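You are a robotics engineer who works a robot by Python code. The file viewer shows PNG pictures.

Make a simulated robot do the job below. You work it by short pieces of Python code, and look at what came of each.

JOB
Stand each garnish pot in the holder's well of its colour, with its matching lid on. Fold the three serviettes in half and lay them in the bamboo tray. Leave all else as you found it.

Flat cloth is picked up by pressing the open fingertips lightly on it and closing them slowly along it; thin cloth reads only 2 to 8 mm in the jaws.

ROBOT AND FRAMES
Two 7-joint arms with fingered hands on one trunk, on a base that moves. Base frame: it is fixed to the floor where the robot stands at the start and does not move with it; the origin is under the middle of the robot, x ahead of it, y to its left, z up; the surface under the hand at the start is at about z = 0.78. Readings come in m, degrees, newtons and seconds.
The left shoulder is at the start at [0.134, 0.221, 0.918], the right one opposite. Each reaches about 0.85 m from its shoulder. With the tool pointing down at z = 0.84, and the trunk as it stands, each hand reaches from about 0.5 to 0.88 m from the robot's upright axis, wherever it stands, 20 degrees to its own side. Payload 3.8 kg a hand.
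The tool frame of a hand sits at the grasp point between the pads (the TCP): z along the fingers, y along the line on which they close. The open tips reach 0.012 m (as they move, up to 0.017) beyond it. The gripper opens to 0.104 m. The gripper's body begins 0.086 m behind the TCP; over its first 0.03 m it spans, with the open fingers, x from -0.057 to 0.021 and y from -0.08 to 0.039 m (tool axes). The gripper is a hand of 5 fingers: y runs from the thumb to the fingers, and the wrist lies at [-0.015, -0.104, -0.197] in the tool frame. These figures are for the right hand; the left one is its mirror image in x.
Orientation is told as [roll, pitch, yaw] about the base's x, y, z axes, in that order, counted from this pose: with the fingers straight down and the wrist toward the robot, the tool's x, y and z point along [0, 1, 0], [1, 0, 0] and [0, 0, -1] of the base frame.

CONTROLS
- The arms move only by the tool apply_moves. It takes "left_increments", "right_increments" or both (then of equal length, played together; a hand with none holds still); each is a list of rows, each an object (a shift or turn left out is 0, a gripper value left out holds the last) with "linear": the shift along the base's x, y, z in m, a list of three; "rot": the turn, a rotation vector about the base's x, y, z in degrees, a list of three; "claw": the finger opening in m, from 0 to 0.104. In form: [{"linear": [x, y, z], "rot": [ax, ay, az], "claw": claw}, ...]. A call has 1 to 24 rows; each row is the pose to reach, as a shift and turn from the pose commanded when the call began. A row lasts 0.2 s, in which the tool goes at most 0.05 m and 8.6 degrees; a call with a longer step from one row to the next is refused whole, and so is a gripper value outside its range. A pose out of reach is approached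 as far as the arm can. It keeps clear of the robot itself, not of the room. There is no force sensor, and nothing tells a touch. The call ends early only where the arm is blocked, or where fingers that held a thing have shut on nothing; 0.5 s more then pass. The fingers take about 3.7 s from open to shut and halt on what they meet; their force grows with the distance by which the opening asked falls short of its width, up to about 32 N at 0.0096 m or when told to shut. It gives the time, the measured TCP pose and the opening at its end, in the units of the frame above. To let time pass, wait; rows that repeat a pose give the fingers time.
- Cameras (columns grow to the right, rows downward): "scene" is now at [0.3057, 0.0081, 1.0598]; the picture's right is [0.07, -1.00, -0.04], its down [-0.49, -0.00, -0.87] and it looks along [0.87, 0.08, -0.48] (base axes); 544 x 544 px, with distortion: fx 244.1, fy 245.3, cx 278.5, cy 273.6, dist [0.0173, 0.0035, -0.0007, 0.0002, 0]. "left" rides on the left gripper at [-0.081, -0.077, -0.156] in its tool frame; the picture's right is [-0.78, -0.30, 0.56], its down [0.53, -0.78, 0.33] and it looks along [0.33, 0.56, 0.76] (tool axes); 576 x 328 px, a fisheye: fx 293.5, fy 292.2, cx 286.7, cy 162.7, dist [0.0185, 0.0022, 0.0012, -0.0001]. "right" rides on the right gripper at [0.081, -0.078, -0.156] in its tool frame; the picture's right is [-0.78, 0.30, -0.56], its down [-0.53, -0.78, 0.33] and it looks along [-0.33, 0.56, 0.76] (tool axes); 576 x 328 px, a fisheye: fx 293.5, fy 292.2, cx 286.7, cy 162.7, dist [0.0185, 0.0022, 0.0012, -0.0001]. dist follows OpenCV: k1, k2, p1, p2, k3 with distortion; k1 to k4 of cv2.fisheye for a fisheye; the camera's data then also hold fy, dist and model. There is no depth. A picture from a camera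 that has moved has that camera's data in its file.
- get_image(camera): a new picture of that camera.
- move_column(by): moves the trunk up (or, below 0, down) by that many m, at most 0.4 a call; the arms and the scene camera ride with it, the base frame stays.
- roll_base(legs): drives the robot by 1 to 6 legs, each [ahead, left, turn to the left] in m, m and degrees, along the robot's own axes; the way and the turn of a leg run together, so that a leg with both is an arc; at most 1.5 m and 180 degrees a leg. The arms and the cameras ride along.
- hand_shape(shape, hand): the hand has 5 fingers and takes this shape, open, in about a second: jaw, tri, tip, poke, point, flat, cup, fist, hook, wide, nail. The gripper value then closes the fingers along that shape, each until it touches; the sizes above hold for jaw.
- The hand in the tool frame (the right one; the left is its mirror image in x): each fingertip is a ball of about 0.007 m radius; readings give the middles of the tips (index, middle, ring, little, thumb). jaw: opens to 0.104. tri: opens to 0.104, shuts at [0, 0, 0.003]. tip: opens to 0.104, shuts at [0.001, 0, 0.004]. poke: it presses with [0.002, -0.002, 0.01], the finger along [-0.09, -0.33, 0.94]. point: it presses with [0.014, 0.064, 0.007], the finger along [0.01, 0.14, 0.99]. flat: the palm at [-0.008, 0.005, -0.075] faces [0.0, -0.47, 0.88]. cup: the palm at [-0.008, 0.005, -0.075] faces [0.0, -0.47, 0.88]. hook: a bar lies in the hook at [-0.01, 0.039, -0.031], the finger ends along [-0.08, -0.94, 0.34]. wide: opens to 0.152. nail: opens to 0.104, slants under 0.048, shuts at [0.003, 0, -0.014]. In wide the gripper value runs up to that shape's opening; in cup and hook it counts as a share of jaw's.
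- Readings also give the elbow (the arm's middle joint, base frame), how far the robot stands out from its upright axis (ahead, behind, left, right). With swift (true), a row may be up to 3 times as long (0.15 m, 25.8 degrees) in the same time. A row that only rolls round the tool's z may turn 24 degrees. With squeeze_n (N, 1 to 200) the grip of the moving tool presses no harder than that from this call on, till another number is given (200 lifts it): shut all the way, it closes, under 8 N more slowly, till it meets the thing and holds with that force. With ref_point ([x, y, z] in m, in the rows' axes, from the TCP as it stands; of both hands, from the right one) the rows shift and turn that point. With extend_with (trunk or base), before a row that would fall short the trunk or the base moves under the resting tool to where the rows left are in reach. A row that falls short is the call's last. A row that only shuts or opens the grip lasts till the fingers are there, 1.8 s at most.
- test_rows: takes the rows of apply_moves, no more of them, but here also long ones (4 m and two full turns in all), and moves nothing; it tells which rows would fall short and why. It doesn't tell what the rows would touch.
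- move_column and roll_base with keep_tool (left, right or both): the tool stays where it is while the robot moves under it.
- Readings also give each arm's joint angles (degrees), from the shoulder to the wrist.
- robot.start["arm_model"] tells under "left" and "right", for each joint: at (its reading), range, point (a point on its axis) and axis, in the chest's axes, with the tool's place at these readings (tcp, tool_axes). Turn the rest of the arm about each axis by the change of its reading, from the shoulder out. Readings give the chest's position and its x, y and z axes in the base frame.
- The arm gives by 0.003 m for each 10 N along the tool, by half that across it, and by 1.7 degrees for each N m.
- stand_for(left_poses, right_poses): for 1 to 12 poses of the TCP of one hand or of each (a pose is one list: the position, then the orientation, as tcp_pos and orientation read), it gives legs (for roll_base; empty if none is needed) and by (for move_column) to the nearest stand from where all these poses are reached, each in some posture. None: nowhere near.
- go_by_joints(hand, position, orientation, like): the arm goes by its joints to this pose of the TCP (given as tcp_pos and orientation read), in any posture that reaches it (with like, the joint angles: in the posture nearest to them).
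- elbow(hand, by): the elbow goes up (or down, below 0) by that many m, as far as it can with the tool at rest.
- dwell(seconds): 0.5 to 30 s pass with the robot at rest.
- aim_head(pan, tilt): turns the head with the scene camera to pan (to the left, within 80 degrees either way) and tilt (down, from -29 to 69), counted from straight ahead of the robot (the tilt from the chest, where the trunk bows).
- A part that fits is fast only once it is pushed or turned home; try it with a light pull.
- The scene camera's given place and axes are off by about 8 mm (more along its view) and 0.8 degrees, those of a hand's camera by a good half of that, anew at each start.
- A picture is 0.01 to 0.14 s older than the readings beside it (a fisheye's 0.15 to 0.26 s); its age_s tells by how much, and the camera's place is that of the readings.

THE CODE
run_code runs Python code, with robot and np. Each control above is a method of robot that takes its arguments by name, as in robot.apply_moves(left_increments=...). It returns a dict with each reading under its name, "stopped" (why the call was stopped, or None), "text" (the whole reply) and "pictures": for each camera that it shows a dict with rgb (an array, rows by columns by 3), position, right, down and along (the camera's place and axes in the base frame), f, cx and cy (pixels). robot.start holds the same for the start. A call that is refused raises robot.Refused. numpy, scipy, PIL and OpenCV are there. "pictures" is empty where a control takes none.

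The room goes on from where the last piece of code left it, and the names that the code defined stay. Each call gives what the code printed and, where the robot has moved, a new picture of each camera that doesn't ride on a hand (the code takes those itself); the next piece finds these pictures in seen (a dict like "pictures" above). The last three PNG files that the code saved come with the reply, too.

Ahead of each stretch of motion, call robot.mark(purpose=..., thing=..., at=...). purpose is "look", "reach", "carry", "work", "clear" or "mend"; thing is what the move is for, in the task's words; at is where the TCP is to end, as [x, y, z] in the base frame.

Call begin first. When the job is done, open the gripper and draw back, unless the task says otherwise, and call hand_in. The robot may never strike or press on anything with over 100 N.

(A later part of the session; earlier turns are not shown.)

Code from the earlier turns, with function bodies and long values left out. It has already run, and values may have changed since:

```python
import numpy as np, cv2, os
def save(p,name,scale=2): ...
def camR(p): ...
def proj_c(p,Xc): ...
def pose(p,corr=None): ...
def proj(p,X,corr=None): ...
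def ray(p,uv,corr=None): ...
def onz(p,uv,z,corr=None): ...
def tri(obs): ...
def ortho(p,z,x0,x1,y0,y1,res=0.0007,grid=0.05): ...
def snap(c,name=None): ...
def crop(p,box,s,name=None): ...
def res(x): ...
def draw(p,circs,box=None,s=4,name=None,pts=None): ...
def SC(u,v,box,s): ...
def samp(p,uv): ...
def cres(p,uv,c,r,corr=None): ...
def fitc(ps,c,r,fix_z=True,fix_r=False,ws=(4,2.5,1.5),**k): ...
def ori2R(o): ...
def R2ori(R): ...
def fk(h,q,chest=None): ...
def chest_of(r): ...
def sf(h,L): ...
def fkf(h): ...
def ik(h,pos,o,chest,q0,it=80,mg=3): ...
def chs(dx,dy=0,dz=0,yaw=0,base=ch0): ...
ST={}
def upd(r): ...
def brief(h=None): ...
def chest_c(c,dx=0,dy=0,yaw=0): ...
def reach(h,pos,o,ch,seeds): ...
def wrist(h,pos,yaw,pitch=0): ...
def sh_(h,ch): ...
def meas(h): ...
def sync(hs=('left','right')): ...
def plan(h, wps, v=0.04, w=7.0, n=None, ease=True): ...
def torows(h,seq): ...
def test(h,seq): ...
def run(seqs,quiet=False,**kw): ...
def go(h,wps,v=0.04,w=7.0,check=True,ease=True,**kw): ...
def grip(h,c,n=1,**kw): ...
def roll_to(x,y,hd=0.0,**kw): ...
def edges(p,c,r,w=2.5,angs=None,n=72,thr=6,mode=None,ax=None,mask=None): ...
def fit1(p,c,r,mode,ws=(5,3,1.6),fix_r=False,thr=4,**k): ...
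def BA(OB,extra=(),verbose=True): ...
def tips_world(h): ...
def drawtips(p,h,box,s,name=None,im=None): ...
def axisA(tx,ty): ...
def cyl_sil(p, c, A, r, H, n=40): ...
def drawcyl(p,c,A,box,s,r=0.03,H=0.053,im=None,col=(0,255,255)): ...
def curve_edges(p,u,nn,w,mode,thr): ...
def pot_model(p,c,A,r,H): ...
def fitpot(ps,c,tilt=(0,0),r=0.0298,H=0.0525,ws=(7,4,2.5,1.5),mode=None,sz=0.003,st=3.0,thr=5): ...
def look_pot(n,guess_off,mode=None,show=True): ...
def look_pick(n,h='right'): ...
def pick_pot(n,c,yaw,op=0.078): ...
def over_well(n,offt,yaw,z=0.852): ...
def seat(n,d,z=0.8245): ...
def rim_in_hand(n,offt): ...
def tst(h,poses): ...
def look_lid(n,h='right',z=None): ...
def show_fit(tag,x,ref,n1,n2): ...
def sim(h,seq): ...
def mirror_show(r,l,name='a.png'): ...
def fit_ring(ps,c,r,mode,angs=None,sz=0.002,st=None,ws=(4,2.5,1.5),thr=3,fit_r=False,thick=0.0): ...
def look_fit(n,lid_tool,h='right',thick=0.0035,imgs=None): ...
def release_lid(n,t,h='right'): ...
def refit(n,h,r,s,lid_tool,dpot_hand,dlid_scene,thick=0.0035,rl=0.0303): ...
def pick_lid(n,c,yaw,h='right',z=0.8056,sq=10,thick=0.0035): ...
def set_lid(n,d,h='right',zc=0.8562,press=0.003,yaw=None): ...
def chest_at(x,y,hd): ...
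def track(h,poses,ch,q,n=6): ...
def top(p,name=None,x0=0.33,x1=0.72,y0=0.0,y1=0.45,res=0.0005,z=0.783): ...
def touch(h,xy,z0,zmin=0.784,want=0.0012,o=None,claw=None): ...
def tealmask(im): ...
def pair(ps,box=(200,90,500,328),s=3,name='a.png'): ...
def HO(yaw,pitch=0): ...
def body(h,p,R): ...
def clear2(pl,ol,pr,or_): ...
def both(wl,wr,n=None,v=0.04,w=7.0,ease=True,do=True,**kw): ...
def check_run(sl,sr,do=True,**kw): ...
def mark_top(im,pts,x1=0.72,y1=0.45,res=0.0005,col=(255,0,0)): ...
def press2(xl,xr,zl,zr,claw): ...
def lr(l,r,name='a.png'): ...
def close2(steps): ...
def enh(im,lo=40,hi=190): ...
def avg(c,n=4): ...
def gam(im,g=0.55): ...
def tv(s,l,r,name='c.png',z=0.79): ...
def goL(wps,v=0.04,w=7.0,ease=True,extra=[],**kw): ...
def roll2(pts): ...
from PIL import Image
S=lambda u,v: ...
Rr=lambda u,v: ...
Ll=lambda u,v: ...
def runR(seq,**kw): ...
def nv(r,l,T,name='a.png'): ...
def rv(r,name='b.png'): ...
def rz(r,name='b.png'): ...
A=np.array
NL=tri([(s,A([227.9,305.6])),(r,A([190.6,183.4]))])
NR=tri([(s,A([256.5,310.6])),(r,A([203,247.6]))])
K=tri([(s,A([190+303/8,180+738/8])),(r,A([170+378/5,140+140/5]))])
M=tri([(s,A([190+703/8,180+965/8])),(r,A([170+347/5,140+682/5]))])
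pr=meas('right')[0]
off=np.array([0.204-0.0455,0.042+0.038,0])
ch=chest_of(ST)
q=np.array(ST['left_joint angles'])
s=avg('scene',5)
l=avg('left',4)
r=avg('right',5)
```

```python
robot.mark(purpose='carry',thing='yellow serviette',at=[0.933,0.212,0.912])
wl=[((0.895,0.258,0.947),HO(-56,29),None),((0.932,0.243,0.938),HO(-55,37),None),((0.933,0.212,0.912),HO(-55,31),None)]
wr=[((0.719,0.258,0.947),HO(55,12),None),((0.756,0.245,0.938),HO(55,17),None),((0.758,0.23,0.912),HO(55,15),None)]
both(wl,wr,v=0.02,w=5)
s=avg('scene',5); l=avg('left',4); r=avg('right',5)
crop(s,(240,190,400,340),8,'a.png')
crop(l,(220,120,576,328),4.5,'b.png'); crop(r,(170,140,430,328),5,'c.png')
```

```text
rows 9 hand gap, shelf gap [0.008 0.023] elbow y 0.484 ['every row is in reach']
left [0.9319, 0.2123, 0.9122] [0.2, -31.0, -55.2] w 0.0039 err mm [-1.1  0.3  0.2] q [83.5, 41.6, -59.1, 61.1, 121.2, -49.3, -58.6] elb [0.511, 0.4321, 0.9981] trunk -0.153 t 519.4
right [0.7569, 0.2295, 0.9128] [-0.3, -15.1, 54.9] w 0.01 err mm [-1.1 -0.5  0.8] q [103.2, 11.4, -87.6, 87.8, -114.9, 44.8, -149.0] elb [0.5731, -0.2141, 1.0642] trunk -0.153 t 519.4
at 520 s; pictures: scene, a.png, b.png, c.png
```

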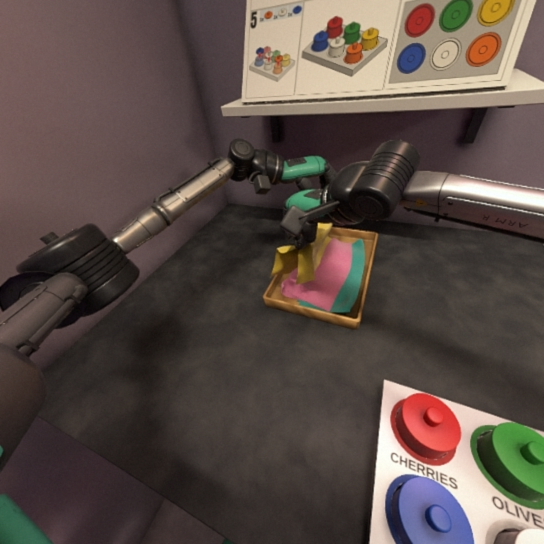

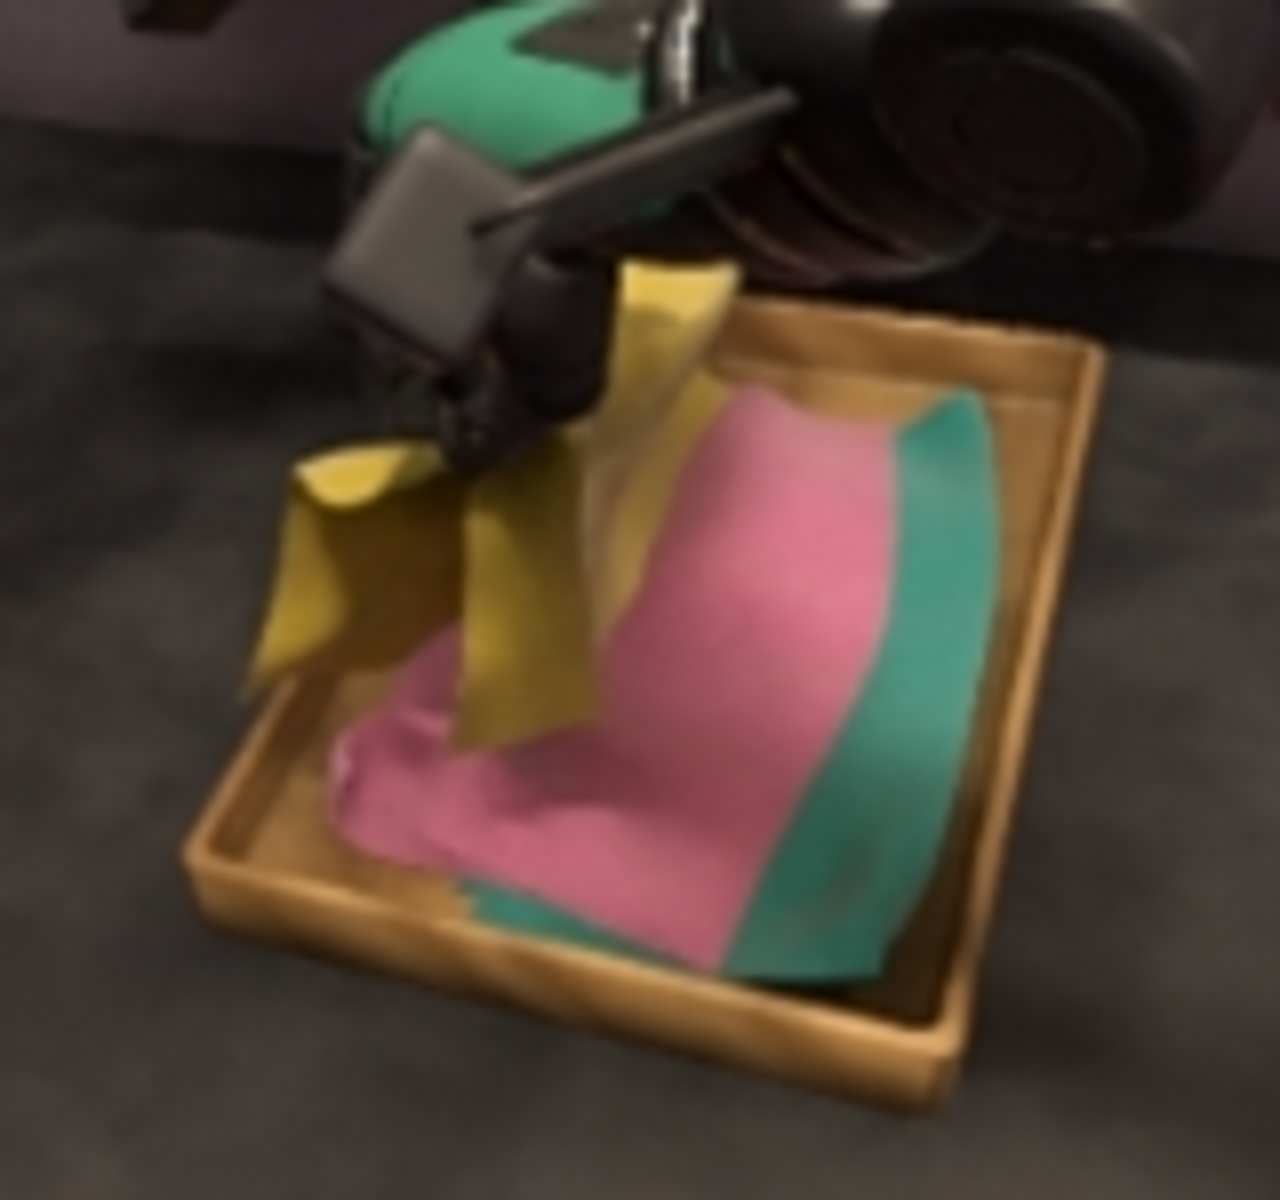

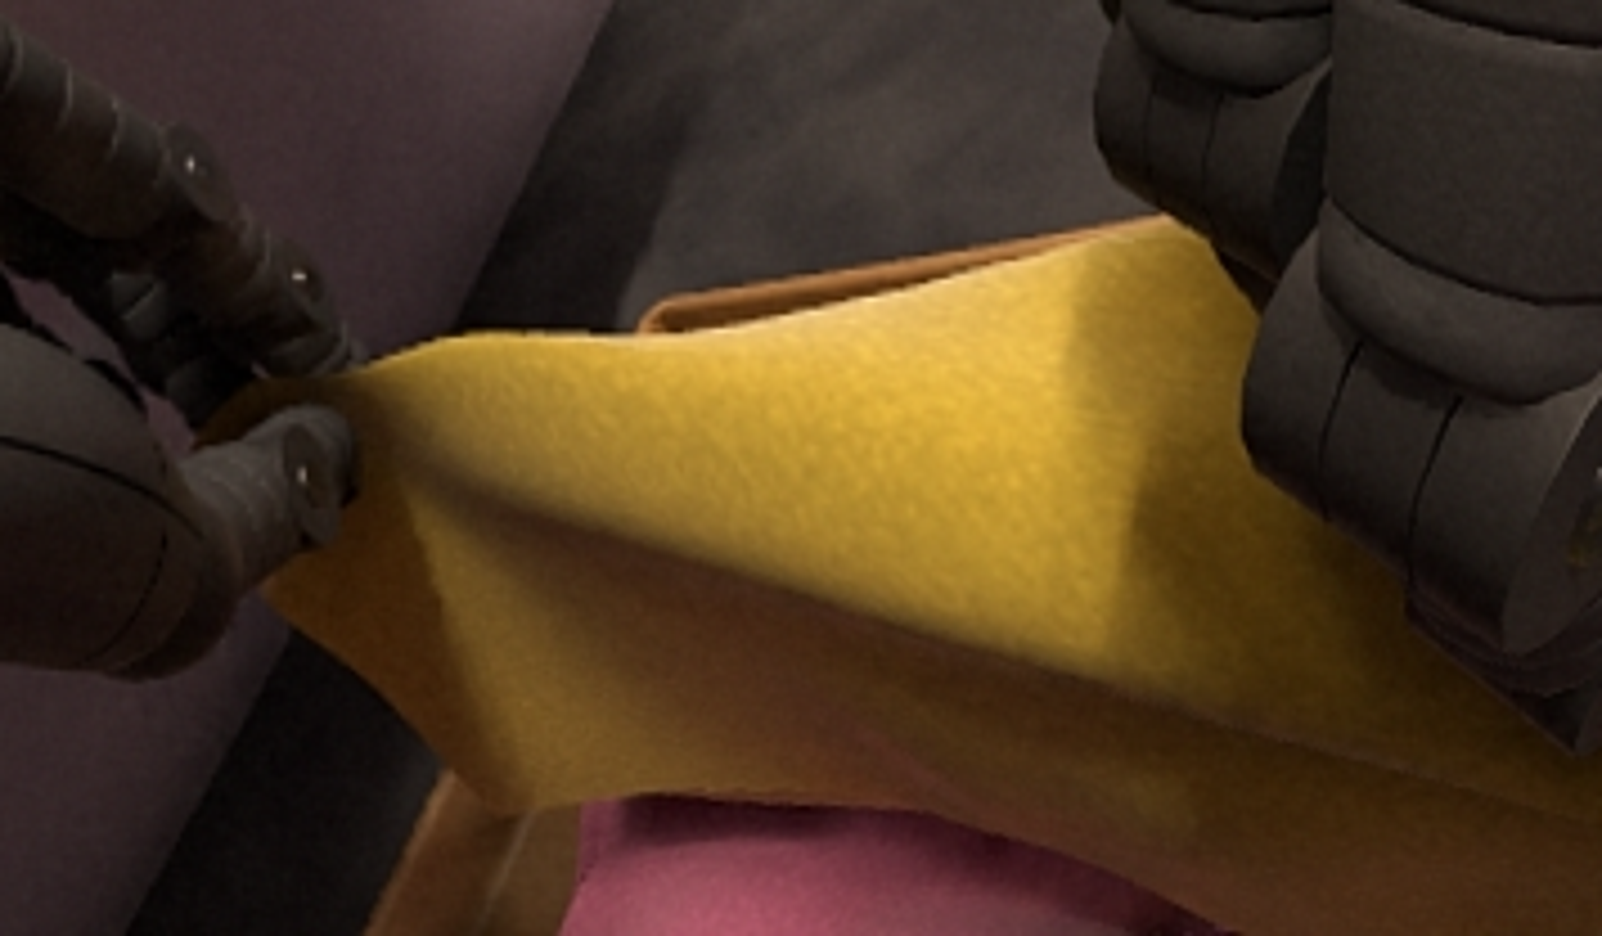

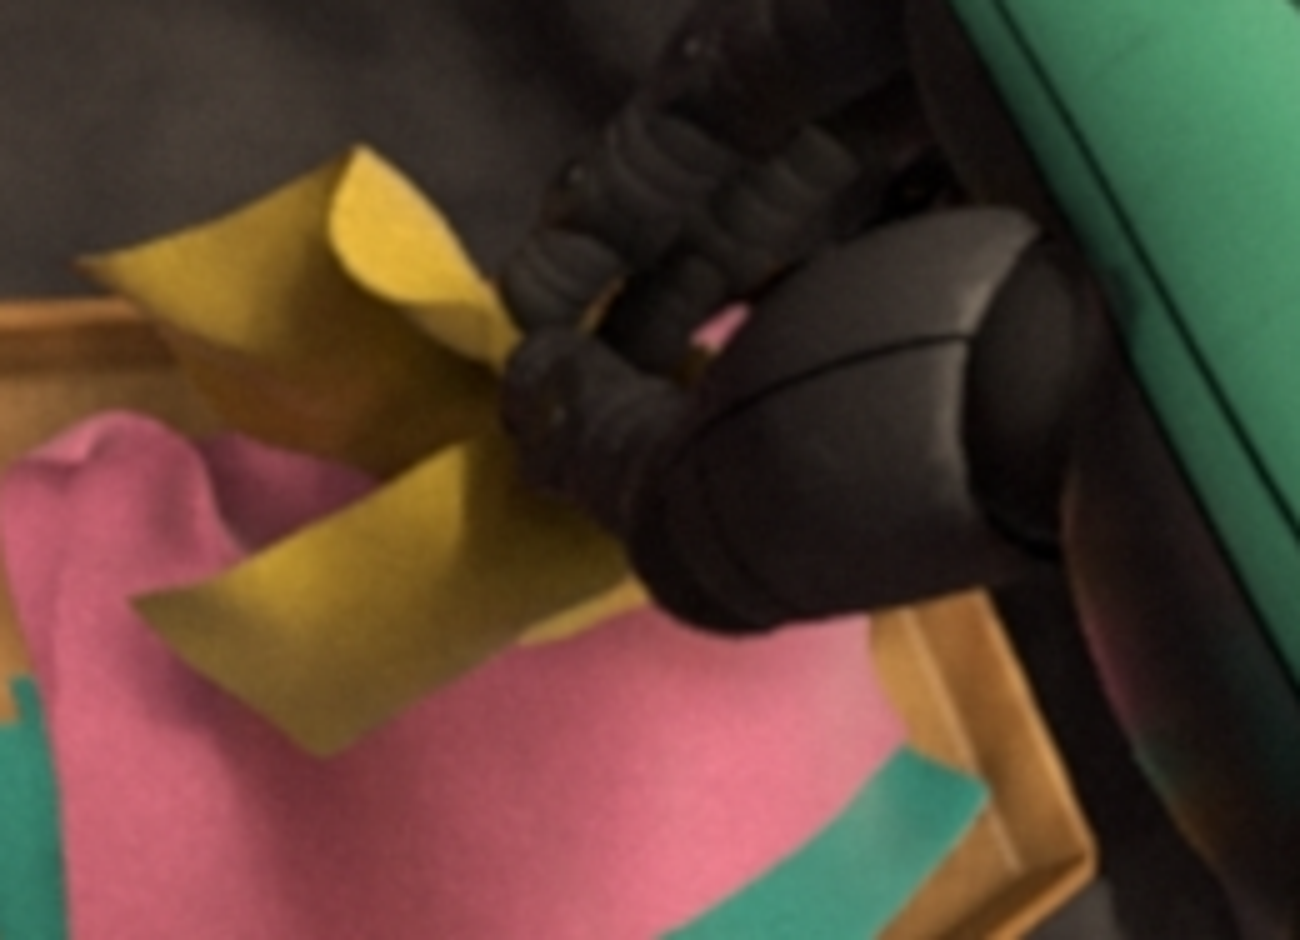

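```python
S=lambda u,v:np.array([240+u/8,190+v/8]); Rr=lambda u,v:np.array([170+u/5,140+v/5]); Ll=lambda u,v:np.array([220+u/4.5,120+v/4.5])
print('NL',tri([(s,S(245,695)),(r,Rr(75,262))])); print('NR',tri([(s,S(452,755)),(r,Rr(132,600))])); print('M',tri([(s,S(603,715)),(r,Rr(325,757))]))
print('teal corner',tri([(s,S(975,390)),(r,Rr(988,792))]),'pink corner',tri([(s,S(895,428)),(r,Rr(903,745))]),'tray',tri([(s,S(1100,345)),(r,Rr(1092,865))]))
for z in(0.785,0.79,0.80,0.81,0.82,0.83,0.84):
    print(z,'FR',onz(s,S(735,390),z).round(3),'edge',onz(s,S(690,460),z).round(3),onz(s,S(650,570),z).round(3),onz(s,S(605,650),z).round(3),'FL',onz(l,Ll(505,815),z).round(3),'Ledge',onz(l,Ll(930,808),z).round(3))
crop(s,(300,215,360,285),16,'a.png')
```

```text
NL (array([0.7343, 0.2887, 0.8244]), [[-0.3, -0.1], [0.1, 0.7]])
NR (array([0.7301, 0.2266, 0.8247]), [[-0.3, 0.0], [0.4, 0.6]])
M (array([0.7591, 0.1948, 0.8218]), [[-0.2, 0.1], [0.4, 0.3]])
teal corner (array([0.9671, 0.133 , 0.7979]), [[0.1, -0.3], [-0.6, 0.2]]) pink corner (array([0.9532, 0.1549, 0.7875]), [[0.1, -0.2], [-0.4, 0.1]]) tray (array([0.9923, 0.0988, 0.8048]), [[0.0, -0.2], [-0.3, 0.2]])
0.785 FR [0.963 0.211 0.785] edge [0.92  0.215 0.785] [0.862 0.211 0.785] [0.822 0.214 0.785] FL [0.984 0.223 0.785] Ledge [0.887 0.205 0.785]
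0.79 FR [0.956 0.21  0.79 ] edge [0.913 0.214 0.79 ] [0.856 0.21  0.79 ] [0.817 0.212 0.79 ] FL [0.979 0.224 0.79 ] Ledge [0.885 0.207 0.79 ]
0.8 FR [0.942 0.207 0.8  ] edge [0.901 0.21  0.8  ] [0.845 0.207 0.8  ] [0.807 0.209 0.8  ] FL [0.97  0.227 0.8  ] Ledge [0.88  0.211 0.8  ]
0.81 FR [0.928 0.203 0.81 ] edge [0.888 0.207 0.81 ] [0.833 0.204 0.81 ] [0.796 0.205 0.81 ] FL [0.961 0.23  0.81 ] Ledge [0.875 0.214 0.81 ]
0.82 FR [0.914 0.2   0.82 ] edge [0.875 0.204 0.82 ] [0.822 0.2   0.82 ] [0.786 0.202 0.82 ] FL [0.952 0.233 0.82 ] Ledge [0.87  0.218 0.82 ]
0.83 FR [0.9   0.197 0.83 ] edge [0.862 0.2   0.83 ] [0.81  0.197 0.83 ] [0.775 0.199 0.83 ] FL [0.943 0.235 0.83 ] Ledge [0.865 0.222 0.83 ]
0.84 FR [0.886 0.194 0.84 ] edge [0.849 0.197 0.84 ] [0.799 0.194 0.84 ] [0.765 0.196 0.84 ] FL [0.934 0.238 0.84 ] Ledge [0.861 0.225 0.84 ]
at 520 s; pictures: a.png
```

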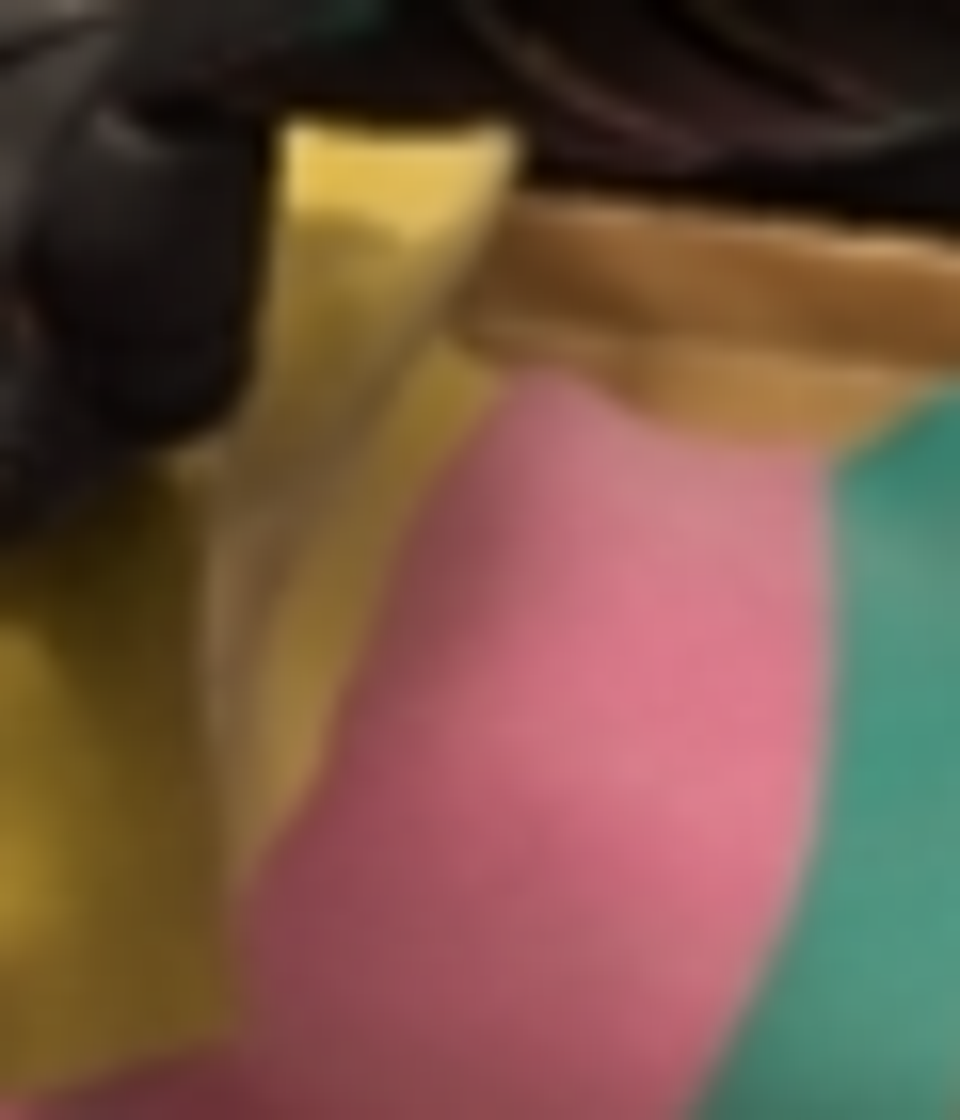

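```python
robot.mark(purpose='carry',thing='yellow serviette',at=[0.933,0.207,0.905])
wl=[((0.931,0.235,0.934),HO(-56,36),None),((0.931,0.300,0.934),HO(-56,36),None),((0.931,0.312,0.912),HO(-56,32),None),((0.932,0.26,0.906),HO(-56,30),None),((0.933,0.207,0.905),HO(-56,29),None)]
wr=[((0.757,0.252,0.922),HO(55,17),None),((0.757,0.318,0.915),HO(55,19),None),((0.758,0.330,0.882),HO(55,18),None),((0.758,0.275,0.877),HO(55,14),None),((0.758,0.218,0.874),HO(55,11),None)]
sl,sr=both(wl,wr,v=0.022,w=5,do=False)
print([round(float(np.linalg.norm(a[0]-b[0])),3) for a,b in zip(sl,sr)])
print(np.round([np.r_[a[0][1:],b[0][1:]] for a,b in zip(sl,sr)],3))
```

```text
rows 12 hand gap, shelf gap [0.009 0.026] elbow y 0.454 ['every row is in reach']
[0.176, 0.176, 0.177, 0.177, 0.177, 0.177, 0.176, 0.177, 0.177, 0.177, 0.178, 0.178]
[[0.22  0.923 0.241 0.919]
 [0.235 0.934 0.262 0.922]
 [0.256 0.934 0.286 0.92 ]
 [0.279 0.934 0.309 0.918]
 [0.298 0.934 0.322 0.91 ]
 [0.31  0.917 0.33  0.885]
 [0.306 0.909 0.322 0.88 ]
 [0.282 0.907 0.296 0.878]
 [0.258 0.906 0.271 0.877]
 [0.237 0.905 0.249 0.875]
 [0.216 0.905 0.228 0.874]
 [0.207 0.905 0.218 0.874]]
at 520 s; pictures: scene
```

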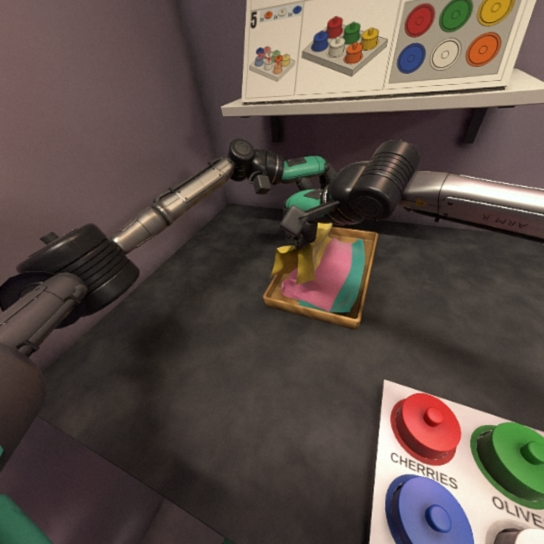

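```python
robot.mark(purpose='carry',thing='yellow serviette',at=[0.931,0.315,0.912])
wl=[((0.931,0.235,0.934),HO(-56,36),None),((0.931,0.305,0.934),HO(-56,36),None),((0.931,0.316,0.911),HO(-56,32),None)]
wr=[((0.757,0.252,0.924),HO(55,17),None),((0.757,0.322,0.918),HO(55,19),None),((0.758,0.333,0.884),HO(55,18),None)]
both(wl,wr,v=0.02,w=5)
s=avg('scene',5); l=avg('left',4); r=avg('right',5)
crop(s,(210,190,390,340),7,'a.png')
crop(l,(220,120,576,328),4.5,'b.png'); crop(r,(140,140,430,328),5,'c.png')
```

```text
rows 8 hand gap, shelf gap [0.01 0.03] elbow y 0.454 ['every row is in reach']
left [0.9302, 0.3158, 0.9114] [0.0, -32.0, -55.9] w 0.0039 err mm [-0.8 -0.2  0.4] q [83.4, 42.3, -50.8, 44.8, 124.8, -64.5, -72.0] elb [0.5091, 0.4361, 1.003] trunk -0.153 t 522.6
right [0.7575, 0.3331, 0.8842] [0.3, -18.1, 54.9] w 0.0093 err mm [-0.5  0.1  0.2] q [100.0, -7.6, -90.0, 68.1, -120.7, 38.8, -146.1] elb [0.5661, -0.118, 1.047] trunk -0.153 t 522.6
at 523 s; pictures: scene, a.png, b.png, c.png
```

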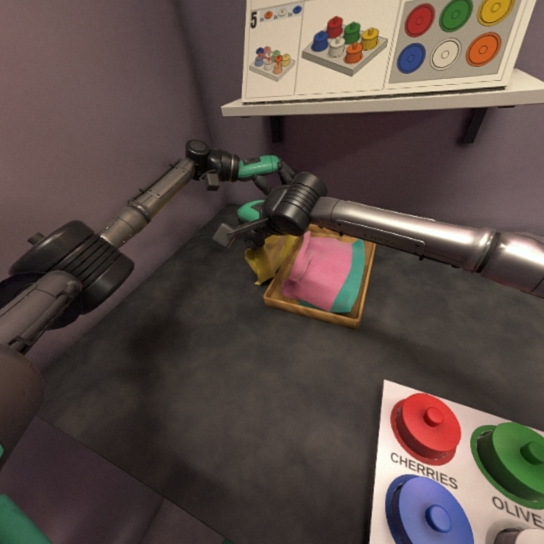

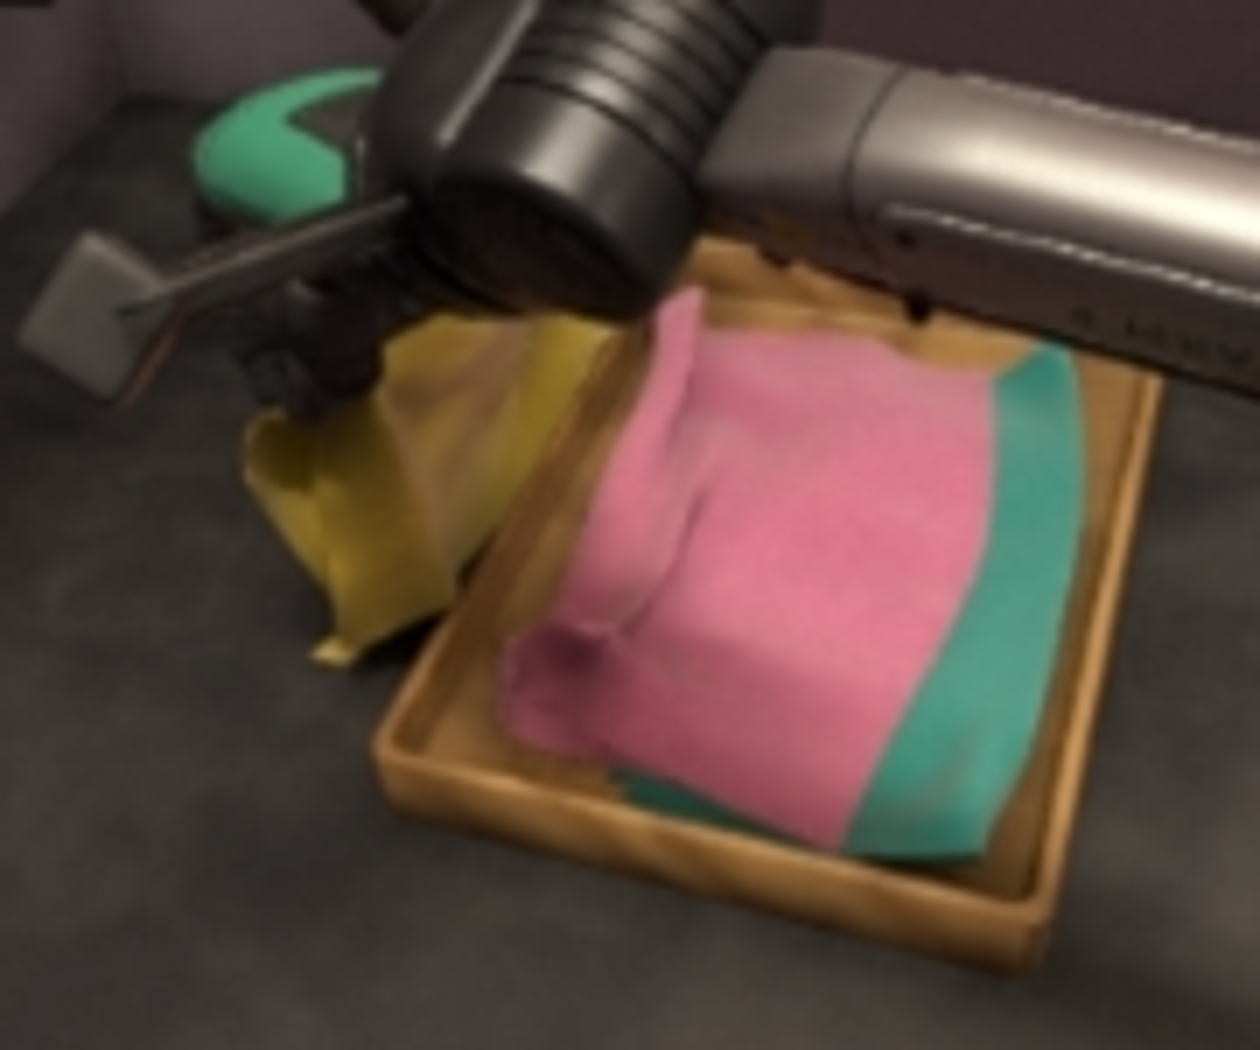

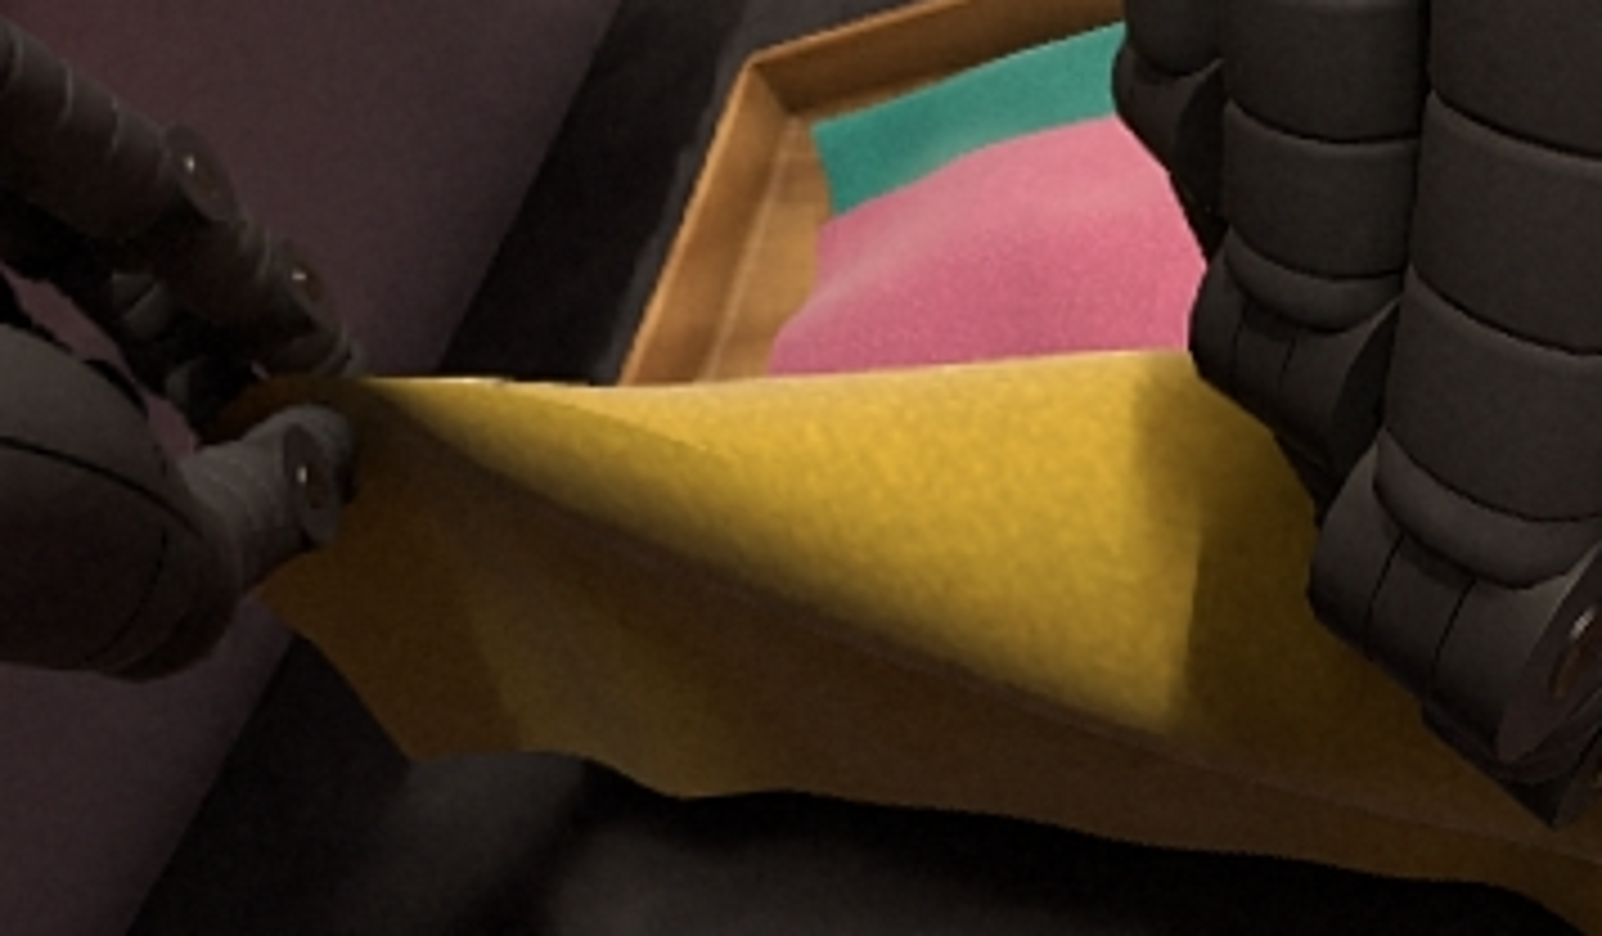

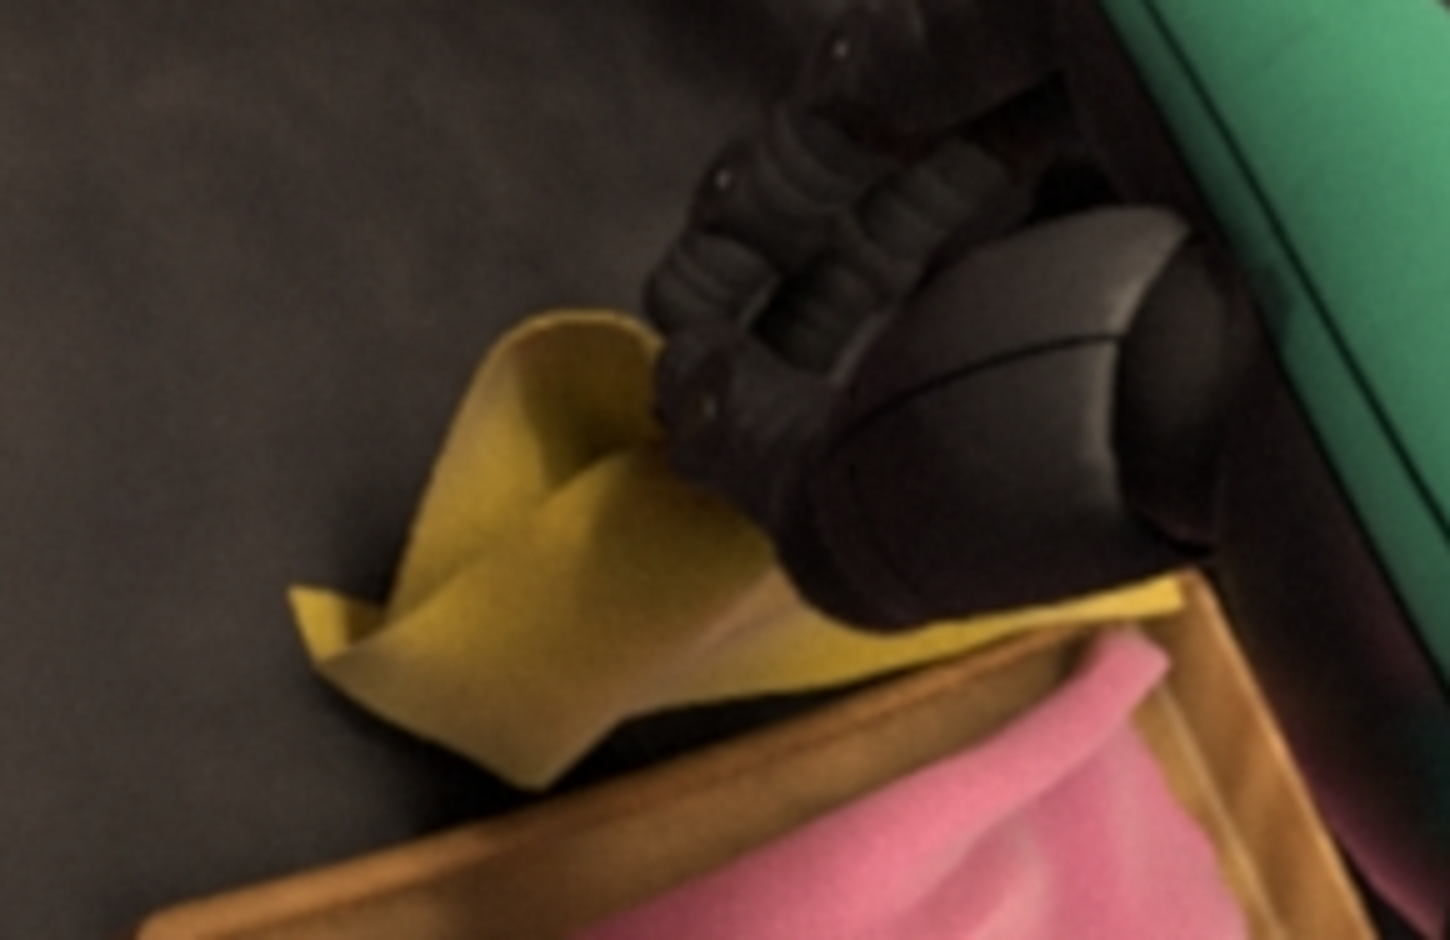

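```python
robot.mark(purpose='mend',thing='yellow serviette',at=[0.93,0.325,0.932])
both([((0.930,0.327,0.932),HO(-56,35),None)],[((0.758,0.33,0.922),HO(55,15),None)],n=4)
print(ST['right_fingertips'],ST['left_fingertips'])
s=avg('scene',5); l=avg('left',4); r=avg('right',6)
crop(s,(210,190,350,320),9,'a.png')
crop(l,(220,120,576,328),4.5,'b.png'); crop(r,(140,140,430,328),5,'c.png')
```

```text
rows 4 hand gap, shelf gap [0.023 0.041] elbow y 0.449 ['every row is in reach']
left [0.9286, 0.3263, 0.9321] [0.3, -35.1, -56.1] w 0.0039 err mm [-1.4 -0.7  0.1] q [84.8, 43.9, -51.7, 44.5, 129.3, -65.2, -73.6] elb [0.505, 0.443, 1.009] trunk -0.153 t 523.8
right [0.7579, 0.3302, 0.923] [-0.3, -15.1, 55.0] w 0.0093 err mm [-0.1  0.2  1. ] q [105.3, -9.1, -88.1, 65.7, -111.9, 44.0, -151.3] elb [0.565, -0.11, 1.074] trunk -0.153 t 523.8
[[0.0054, 0.0104, 0.0031], [-0.0114, 0.0113, 0.0014], [-0.0277, 0.0068, -0.0003], [-0.0427, 0.0107, -0.0121], [0.0005, -0.0012, -0.0009]] [[-0.0063, 0.0095, 0.0036], [0.0112, 0.0078, 0.0031], [0.0272, 0.004, -0.0001], [0.0415, 0.0058, -0.0122], [0.0003, -0.0022, 0.0]]
at 525 s; pictures: scene, a.png, b.png, c.png
```

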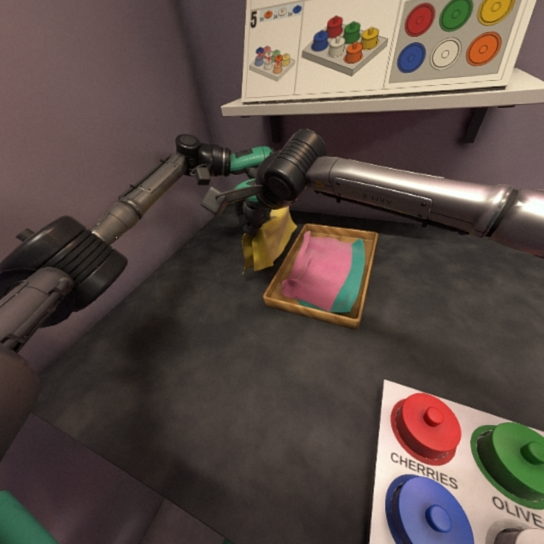

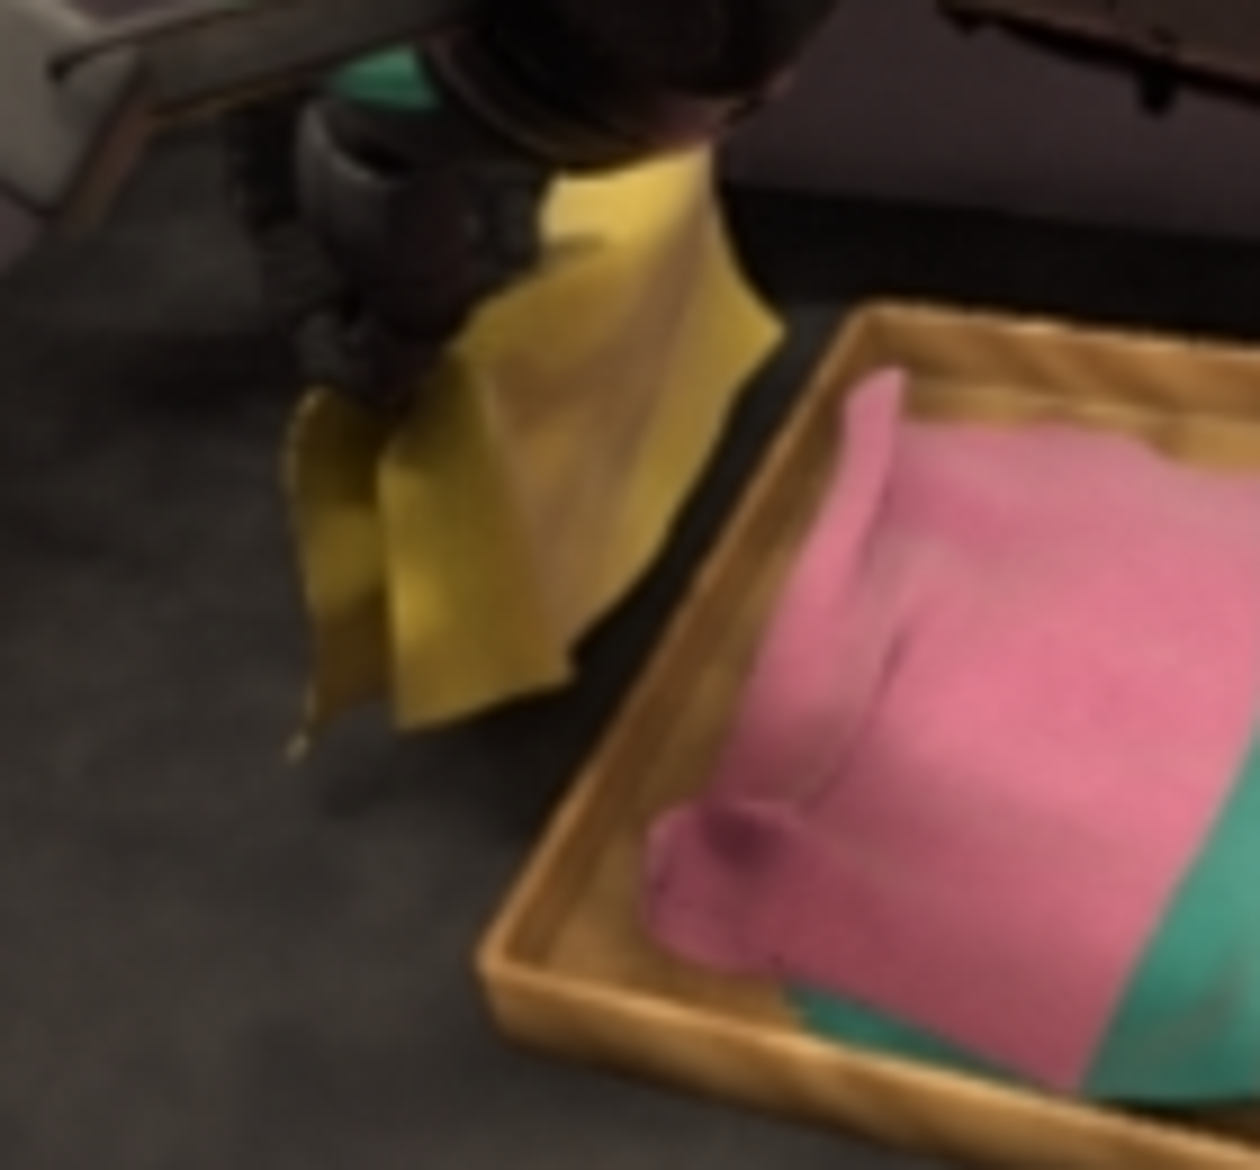

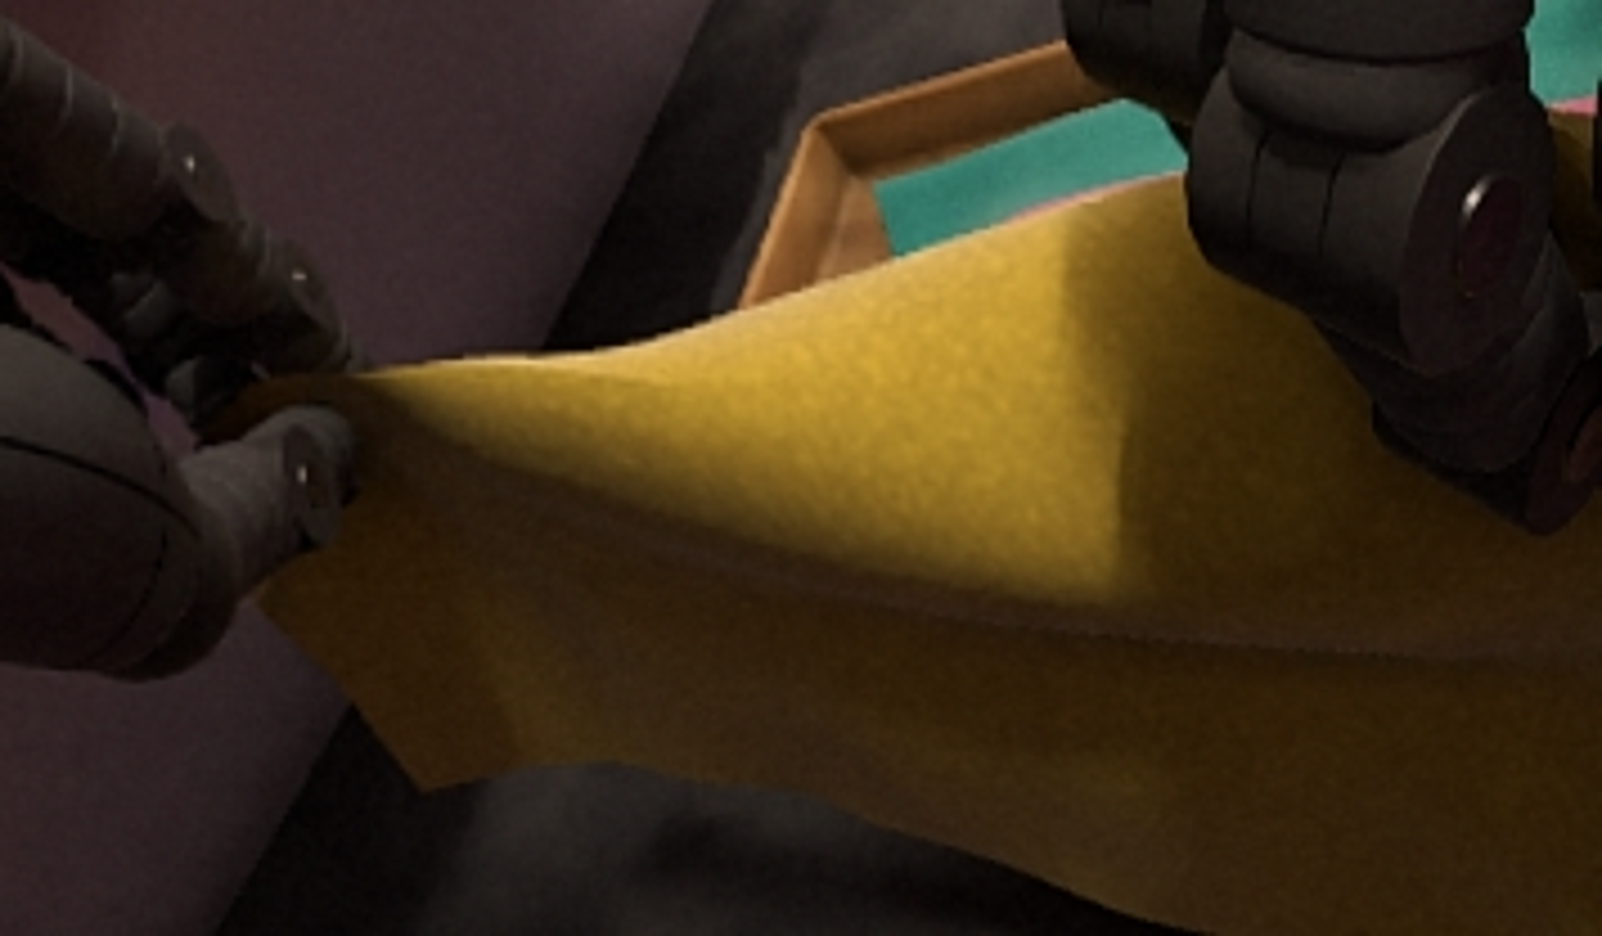

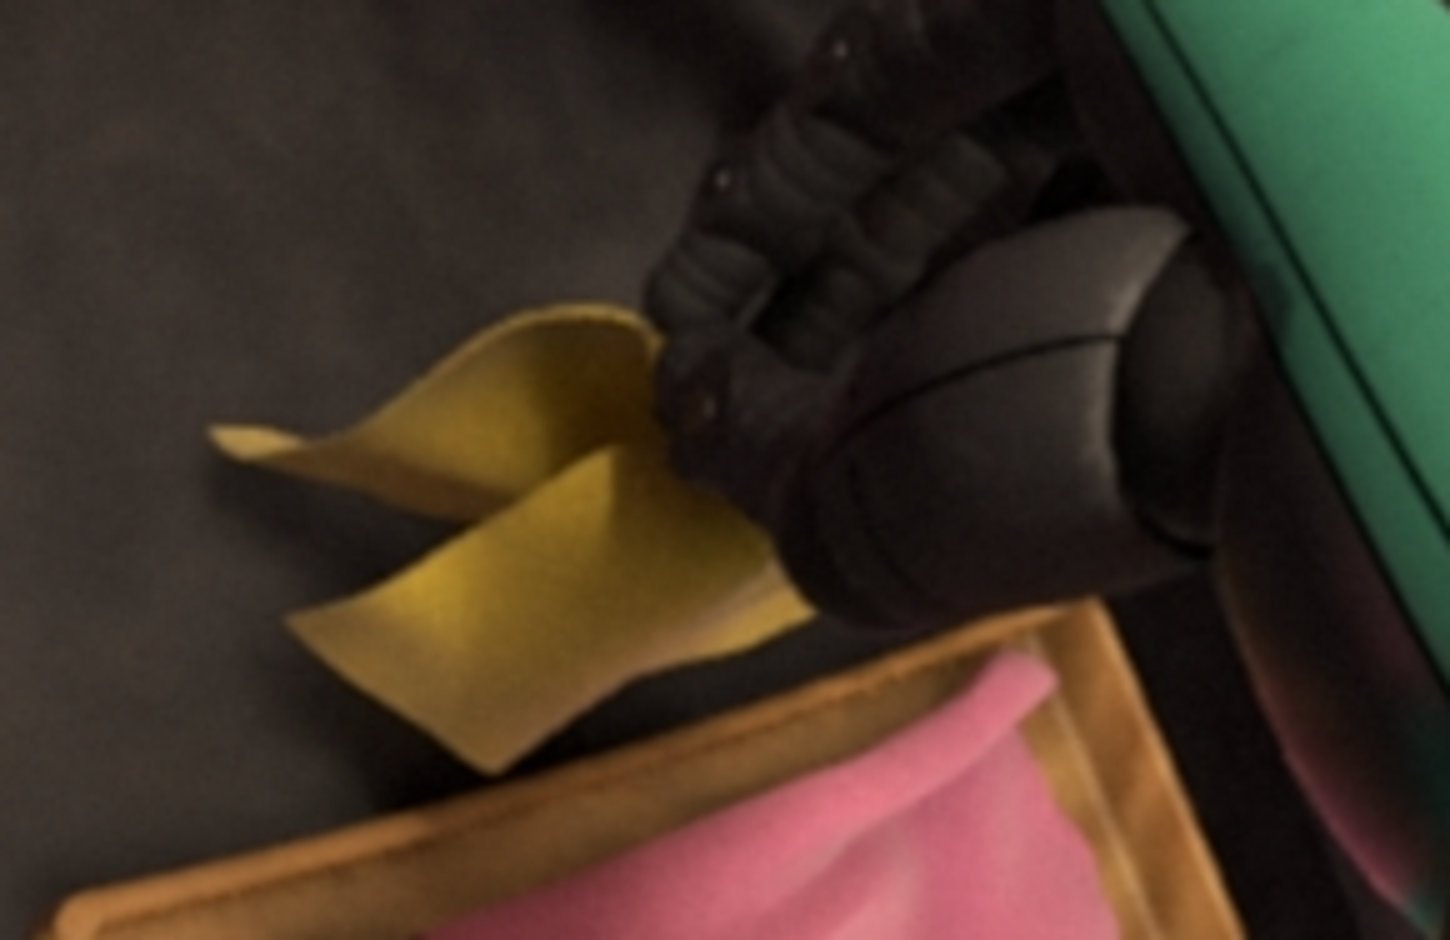

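```python
S=lambda u,v:np.array([210+u/9,190+v/9]); Rr=lambda u,v:np.array([140+u/5,140+v/5]); Ll=lambda u,v:np.array([220+u/4.5,120+v/4.5])
pr=meas('right')[0]; pl=meas('left')[0]
for n,a,b in(('NL',S(292,755),Rr(208,430)),('NR',S(402,730),Rr(287,622)),('M',S(575,680),Rr(492,775)),('NRtop',S(380,460),Rr(612,448)),('NLtop',S(305,400),Rr(600,308))):
    X=tri([(s,a),(r,b)]); print(n,X,np.round(X[0]-pr,3),round(np.linalg.norm(X[0]-pr),3))
for z in(0.80,0.81,0.82,0.83,0.84,0.85,0.86):
    print(z,'FR',(onz(s,S(785,330),z)-pl).round(3),'FL',(onz(l,Ll(422,792),z)-pl).round(3))
```

```text
NL (array([0.7402, 0.3693, 0.8035]), [[-0.4, 0.2], [0.9, 0.7]]) [-0.018  0.039 -0.119] 0.127
NR (array([0.7316, 0.3249, 0.8328]), [[-0.0, 0.0], [0.0, 0.0]]) [-0.026 -0.005 -0.09 ] 0.094
M (array([0.7624, 0.2924, 0.8316]), [[-0.1, 0.1], [0.4, 0.1]]) [ 0.005 -0.038 -0.091] 0.099
NRtop (array([0.7534, 0.3292, 0.8984]), [[0.4, -0.4], [-1.6, -0.3]]) [-0.005 -0.001 -0.025] 0.025
NLtop (array([0.7457, 0.3424, 0.9161]), [[-0.2, 0.2], [0.8, 0.3]]) [-0.012  0.012 -0.007] 0.019
0.8 FR [ 0.044 -0.009 -0.132] FL [ 0.095 -0.001 -0.132]
0.81 FR [ 0.029 -0.015 -0.122] FL [ 0.083  0.002 -0.122]
0.82 FR [ 0.015 -0.021 -0.112] FL [ 0.072  0.006 -0.112]
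0.83 FR [-0.    -0.027 -0.102] FL [ 0.06   0.01  -0.102]
0.84 FR [-0.015 -0.033 -0.092] FL [ 0.049  0.014 -0.092]
0.85 FR [-0.029 -0.039 -0.082] FL [ 0.037  0.018 -0.082]
0.86 FR [-0.044 -0.045 -0.072] FL [ 0.026  0.021 -0.072]
at 525 s; pictures: none, as the robot has not moved
```

```python
robot.mark(purpose='carry',thing='yellow serviette',at=[0.931,0.268,0.936])
wl=[((0.930,0.30,0.938),HO(-57,36),None),((0.931,0.268,0.937),HO(-58,37),None)]
wr=[((0.748,0.30,0.94),HO(61,11),None),((0.740,0.262,0.94),HO(67,7),None)]
both(wl,wr,n=6)
print(ST['right_fingertips'],ST['left_fingertips'])
s=avg('scene',5); l=avg('left',4); r=avg('right',6)
crop(s,(230,190,370,320),9,'a.png')
crop(l,(220,120,576,328),4.5,'b.png'); crop(r,(140,140,430,328),5,'c.png')
```

```text
rows 6 hand gap, shelf gap [0.029 0.026] elbow y 0.45 ['right hand would fall short: row 6 (row 6: joint 7 at its end (1 is at the shoulder); short by 0.004 m and 1.0 degrees; another posture of the arm reaches the last pose; with extend_with the robot looks for a place from which the rows are in reach)']
Traceback (most recent call last):
  File "code206", line 4, in <module>
    both(wl,wr,n=6)
    ~~~~^^^^^^^^^^^
  File "code77", line 10, in both
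    return check_run(sl,sr,do,**kw)
  File "code77", line 17, in check_run
    assert ok
           ^^
AssertionError
at 525 s; pictures: scene
```

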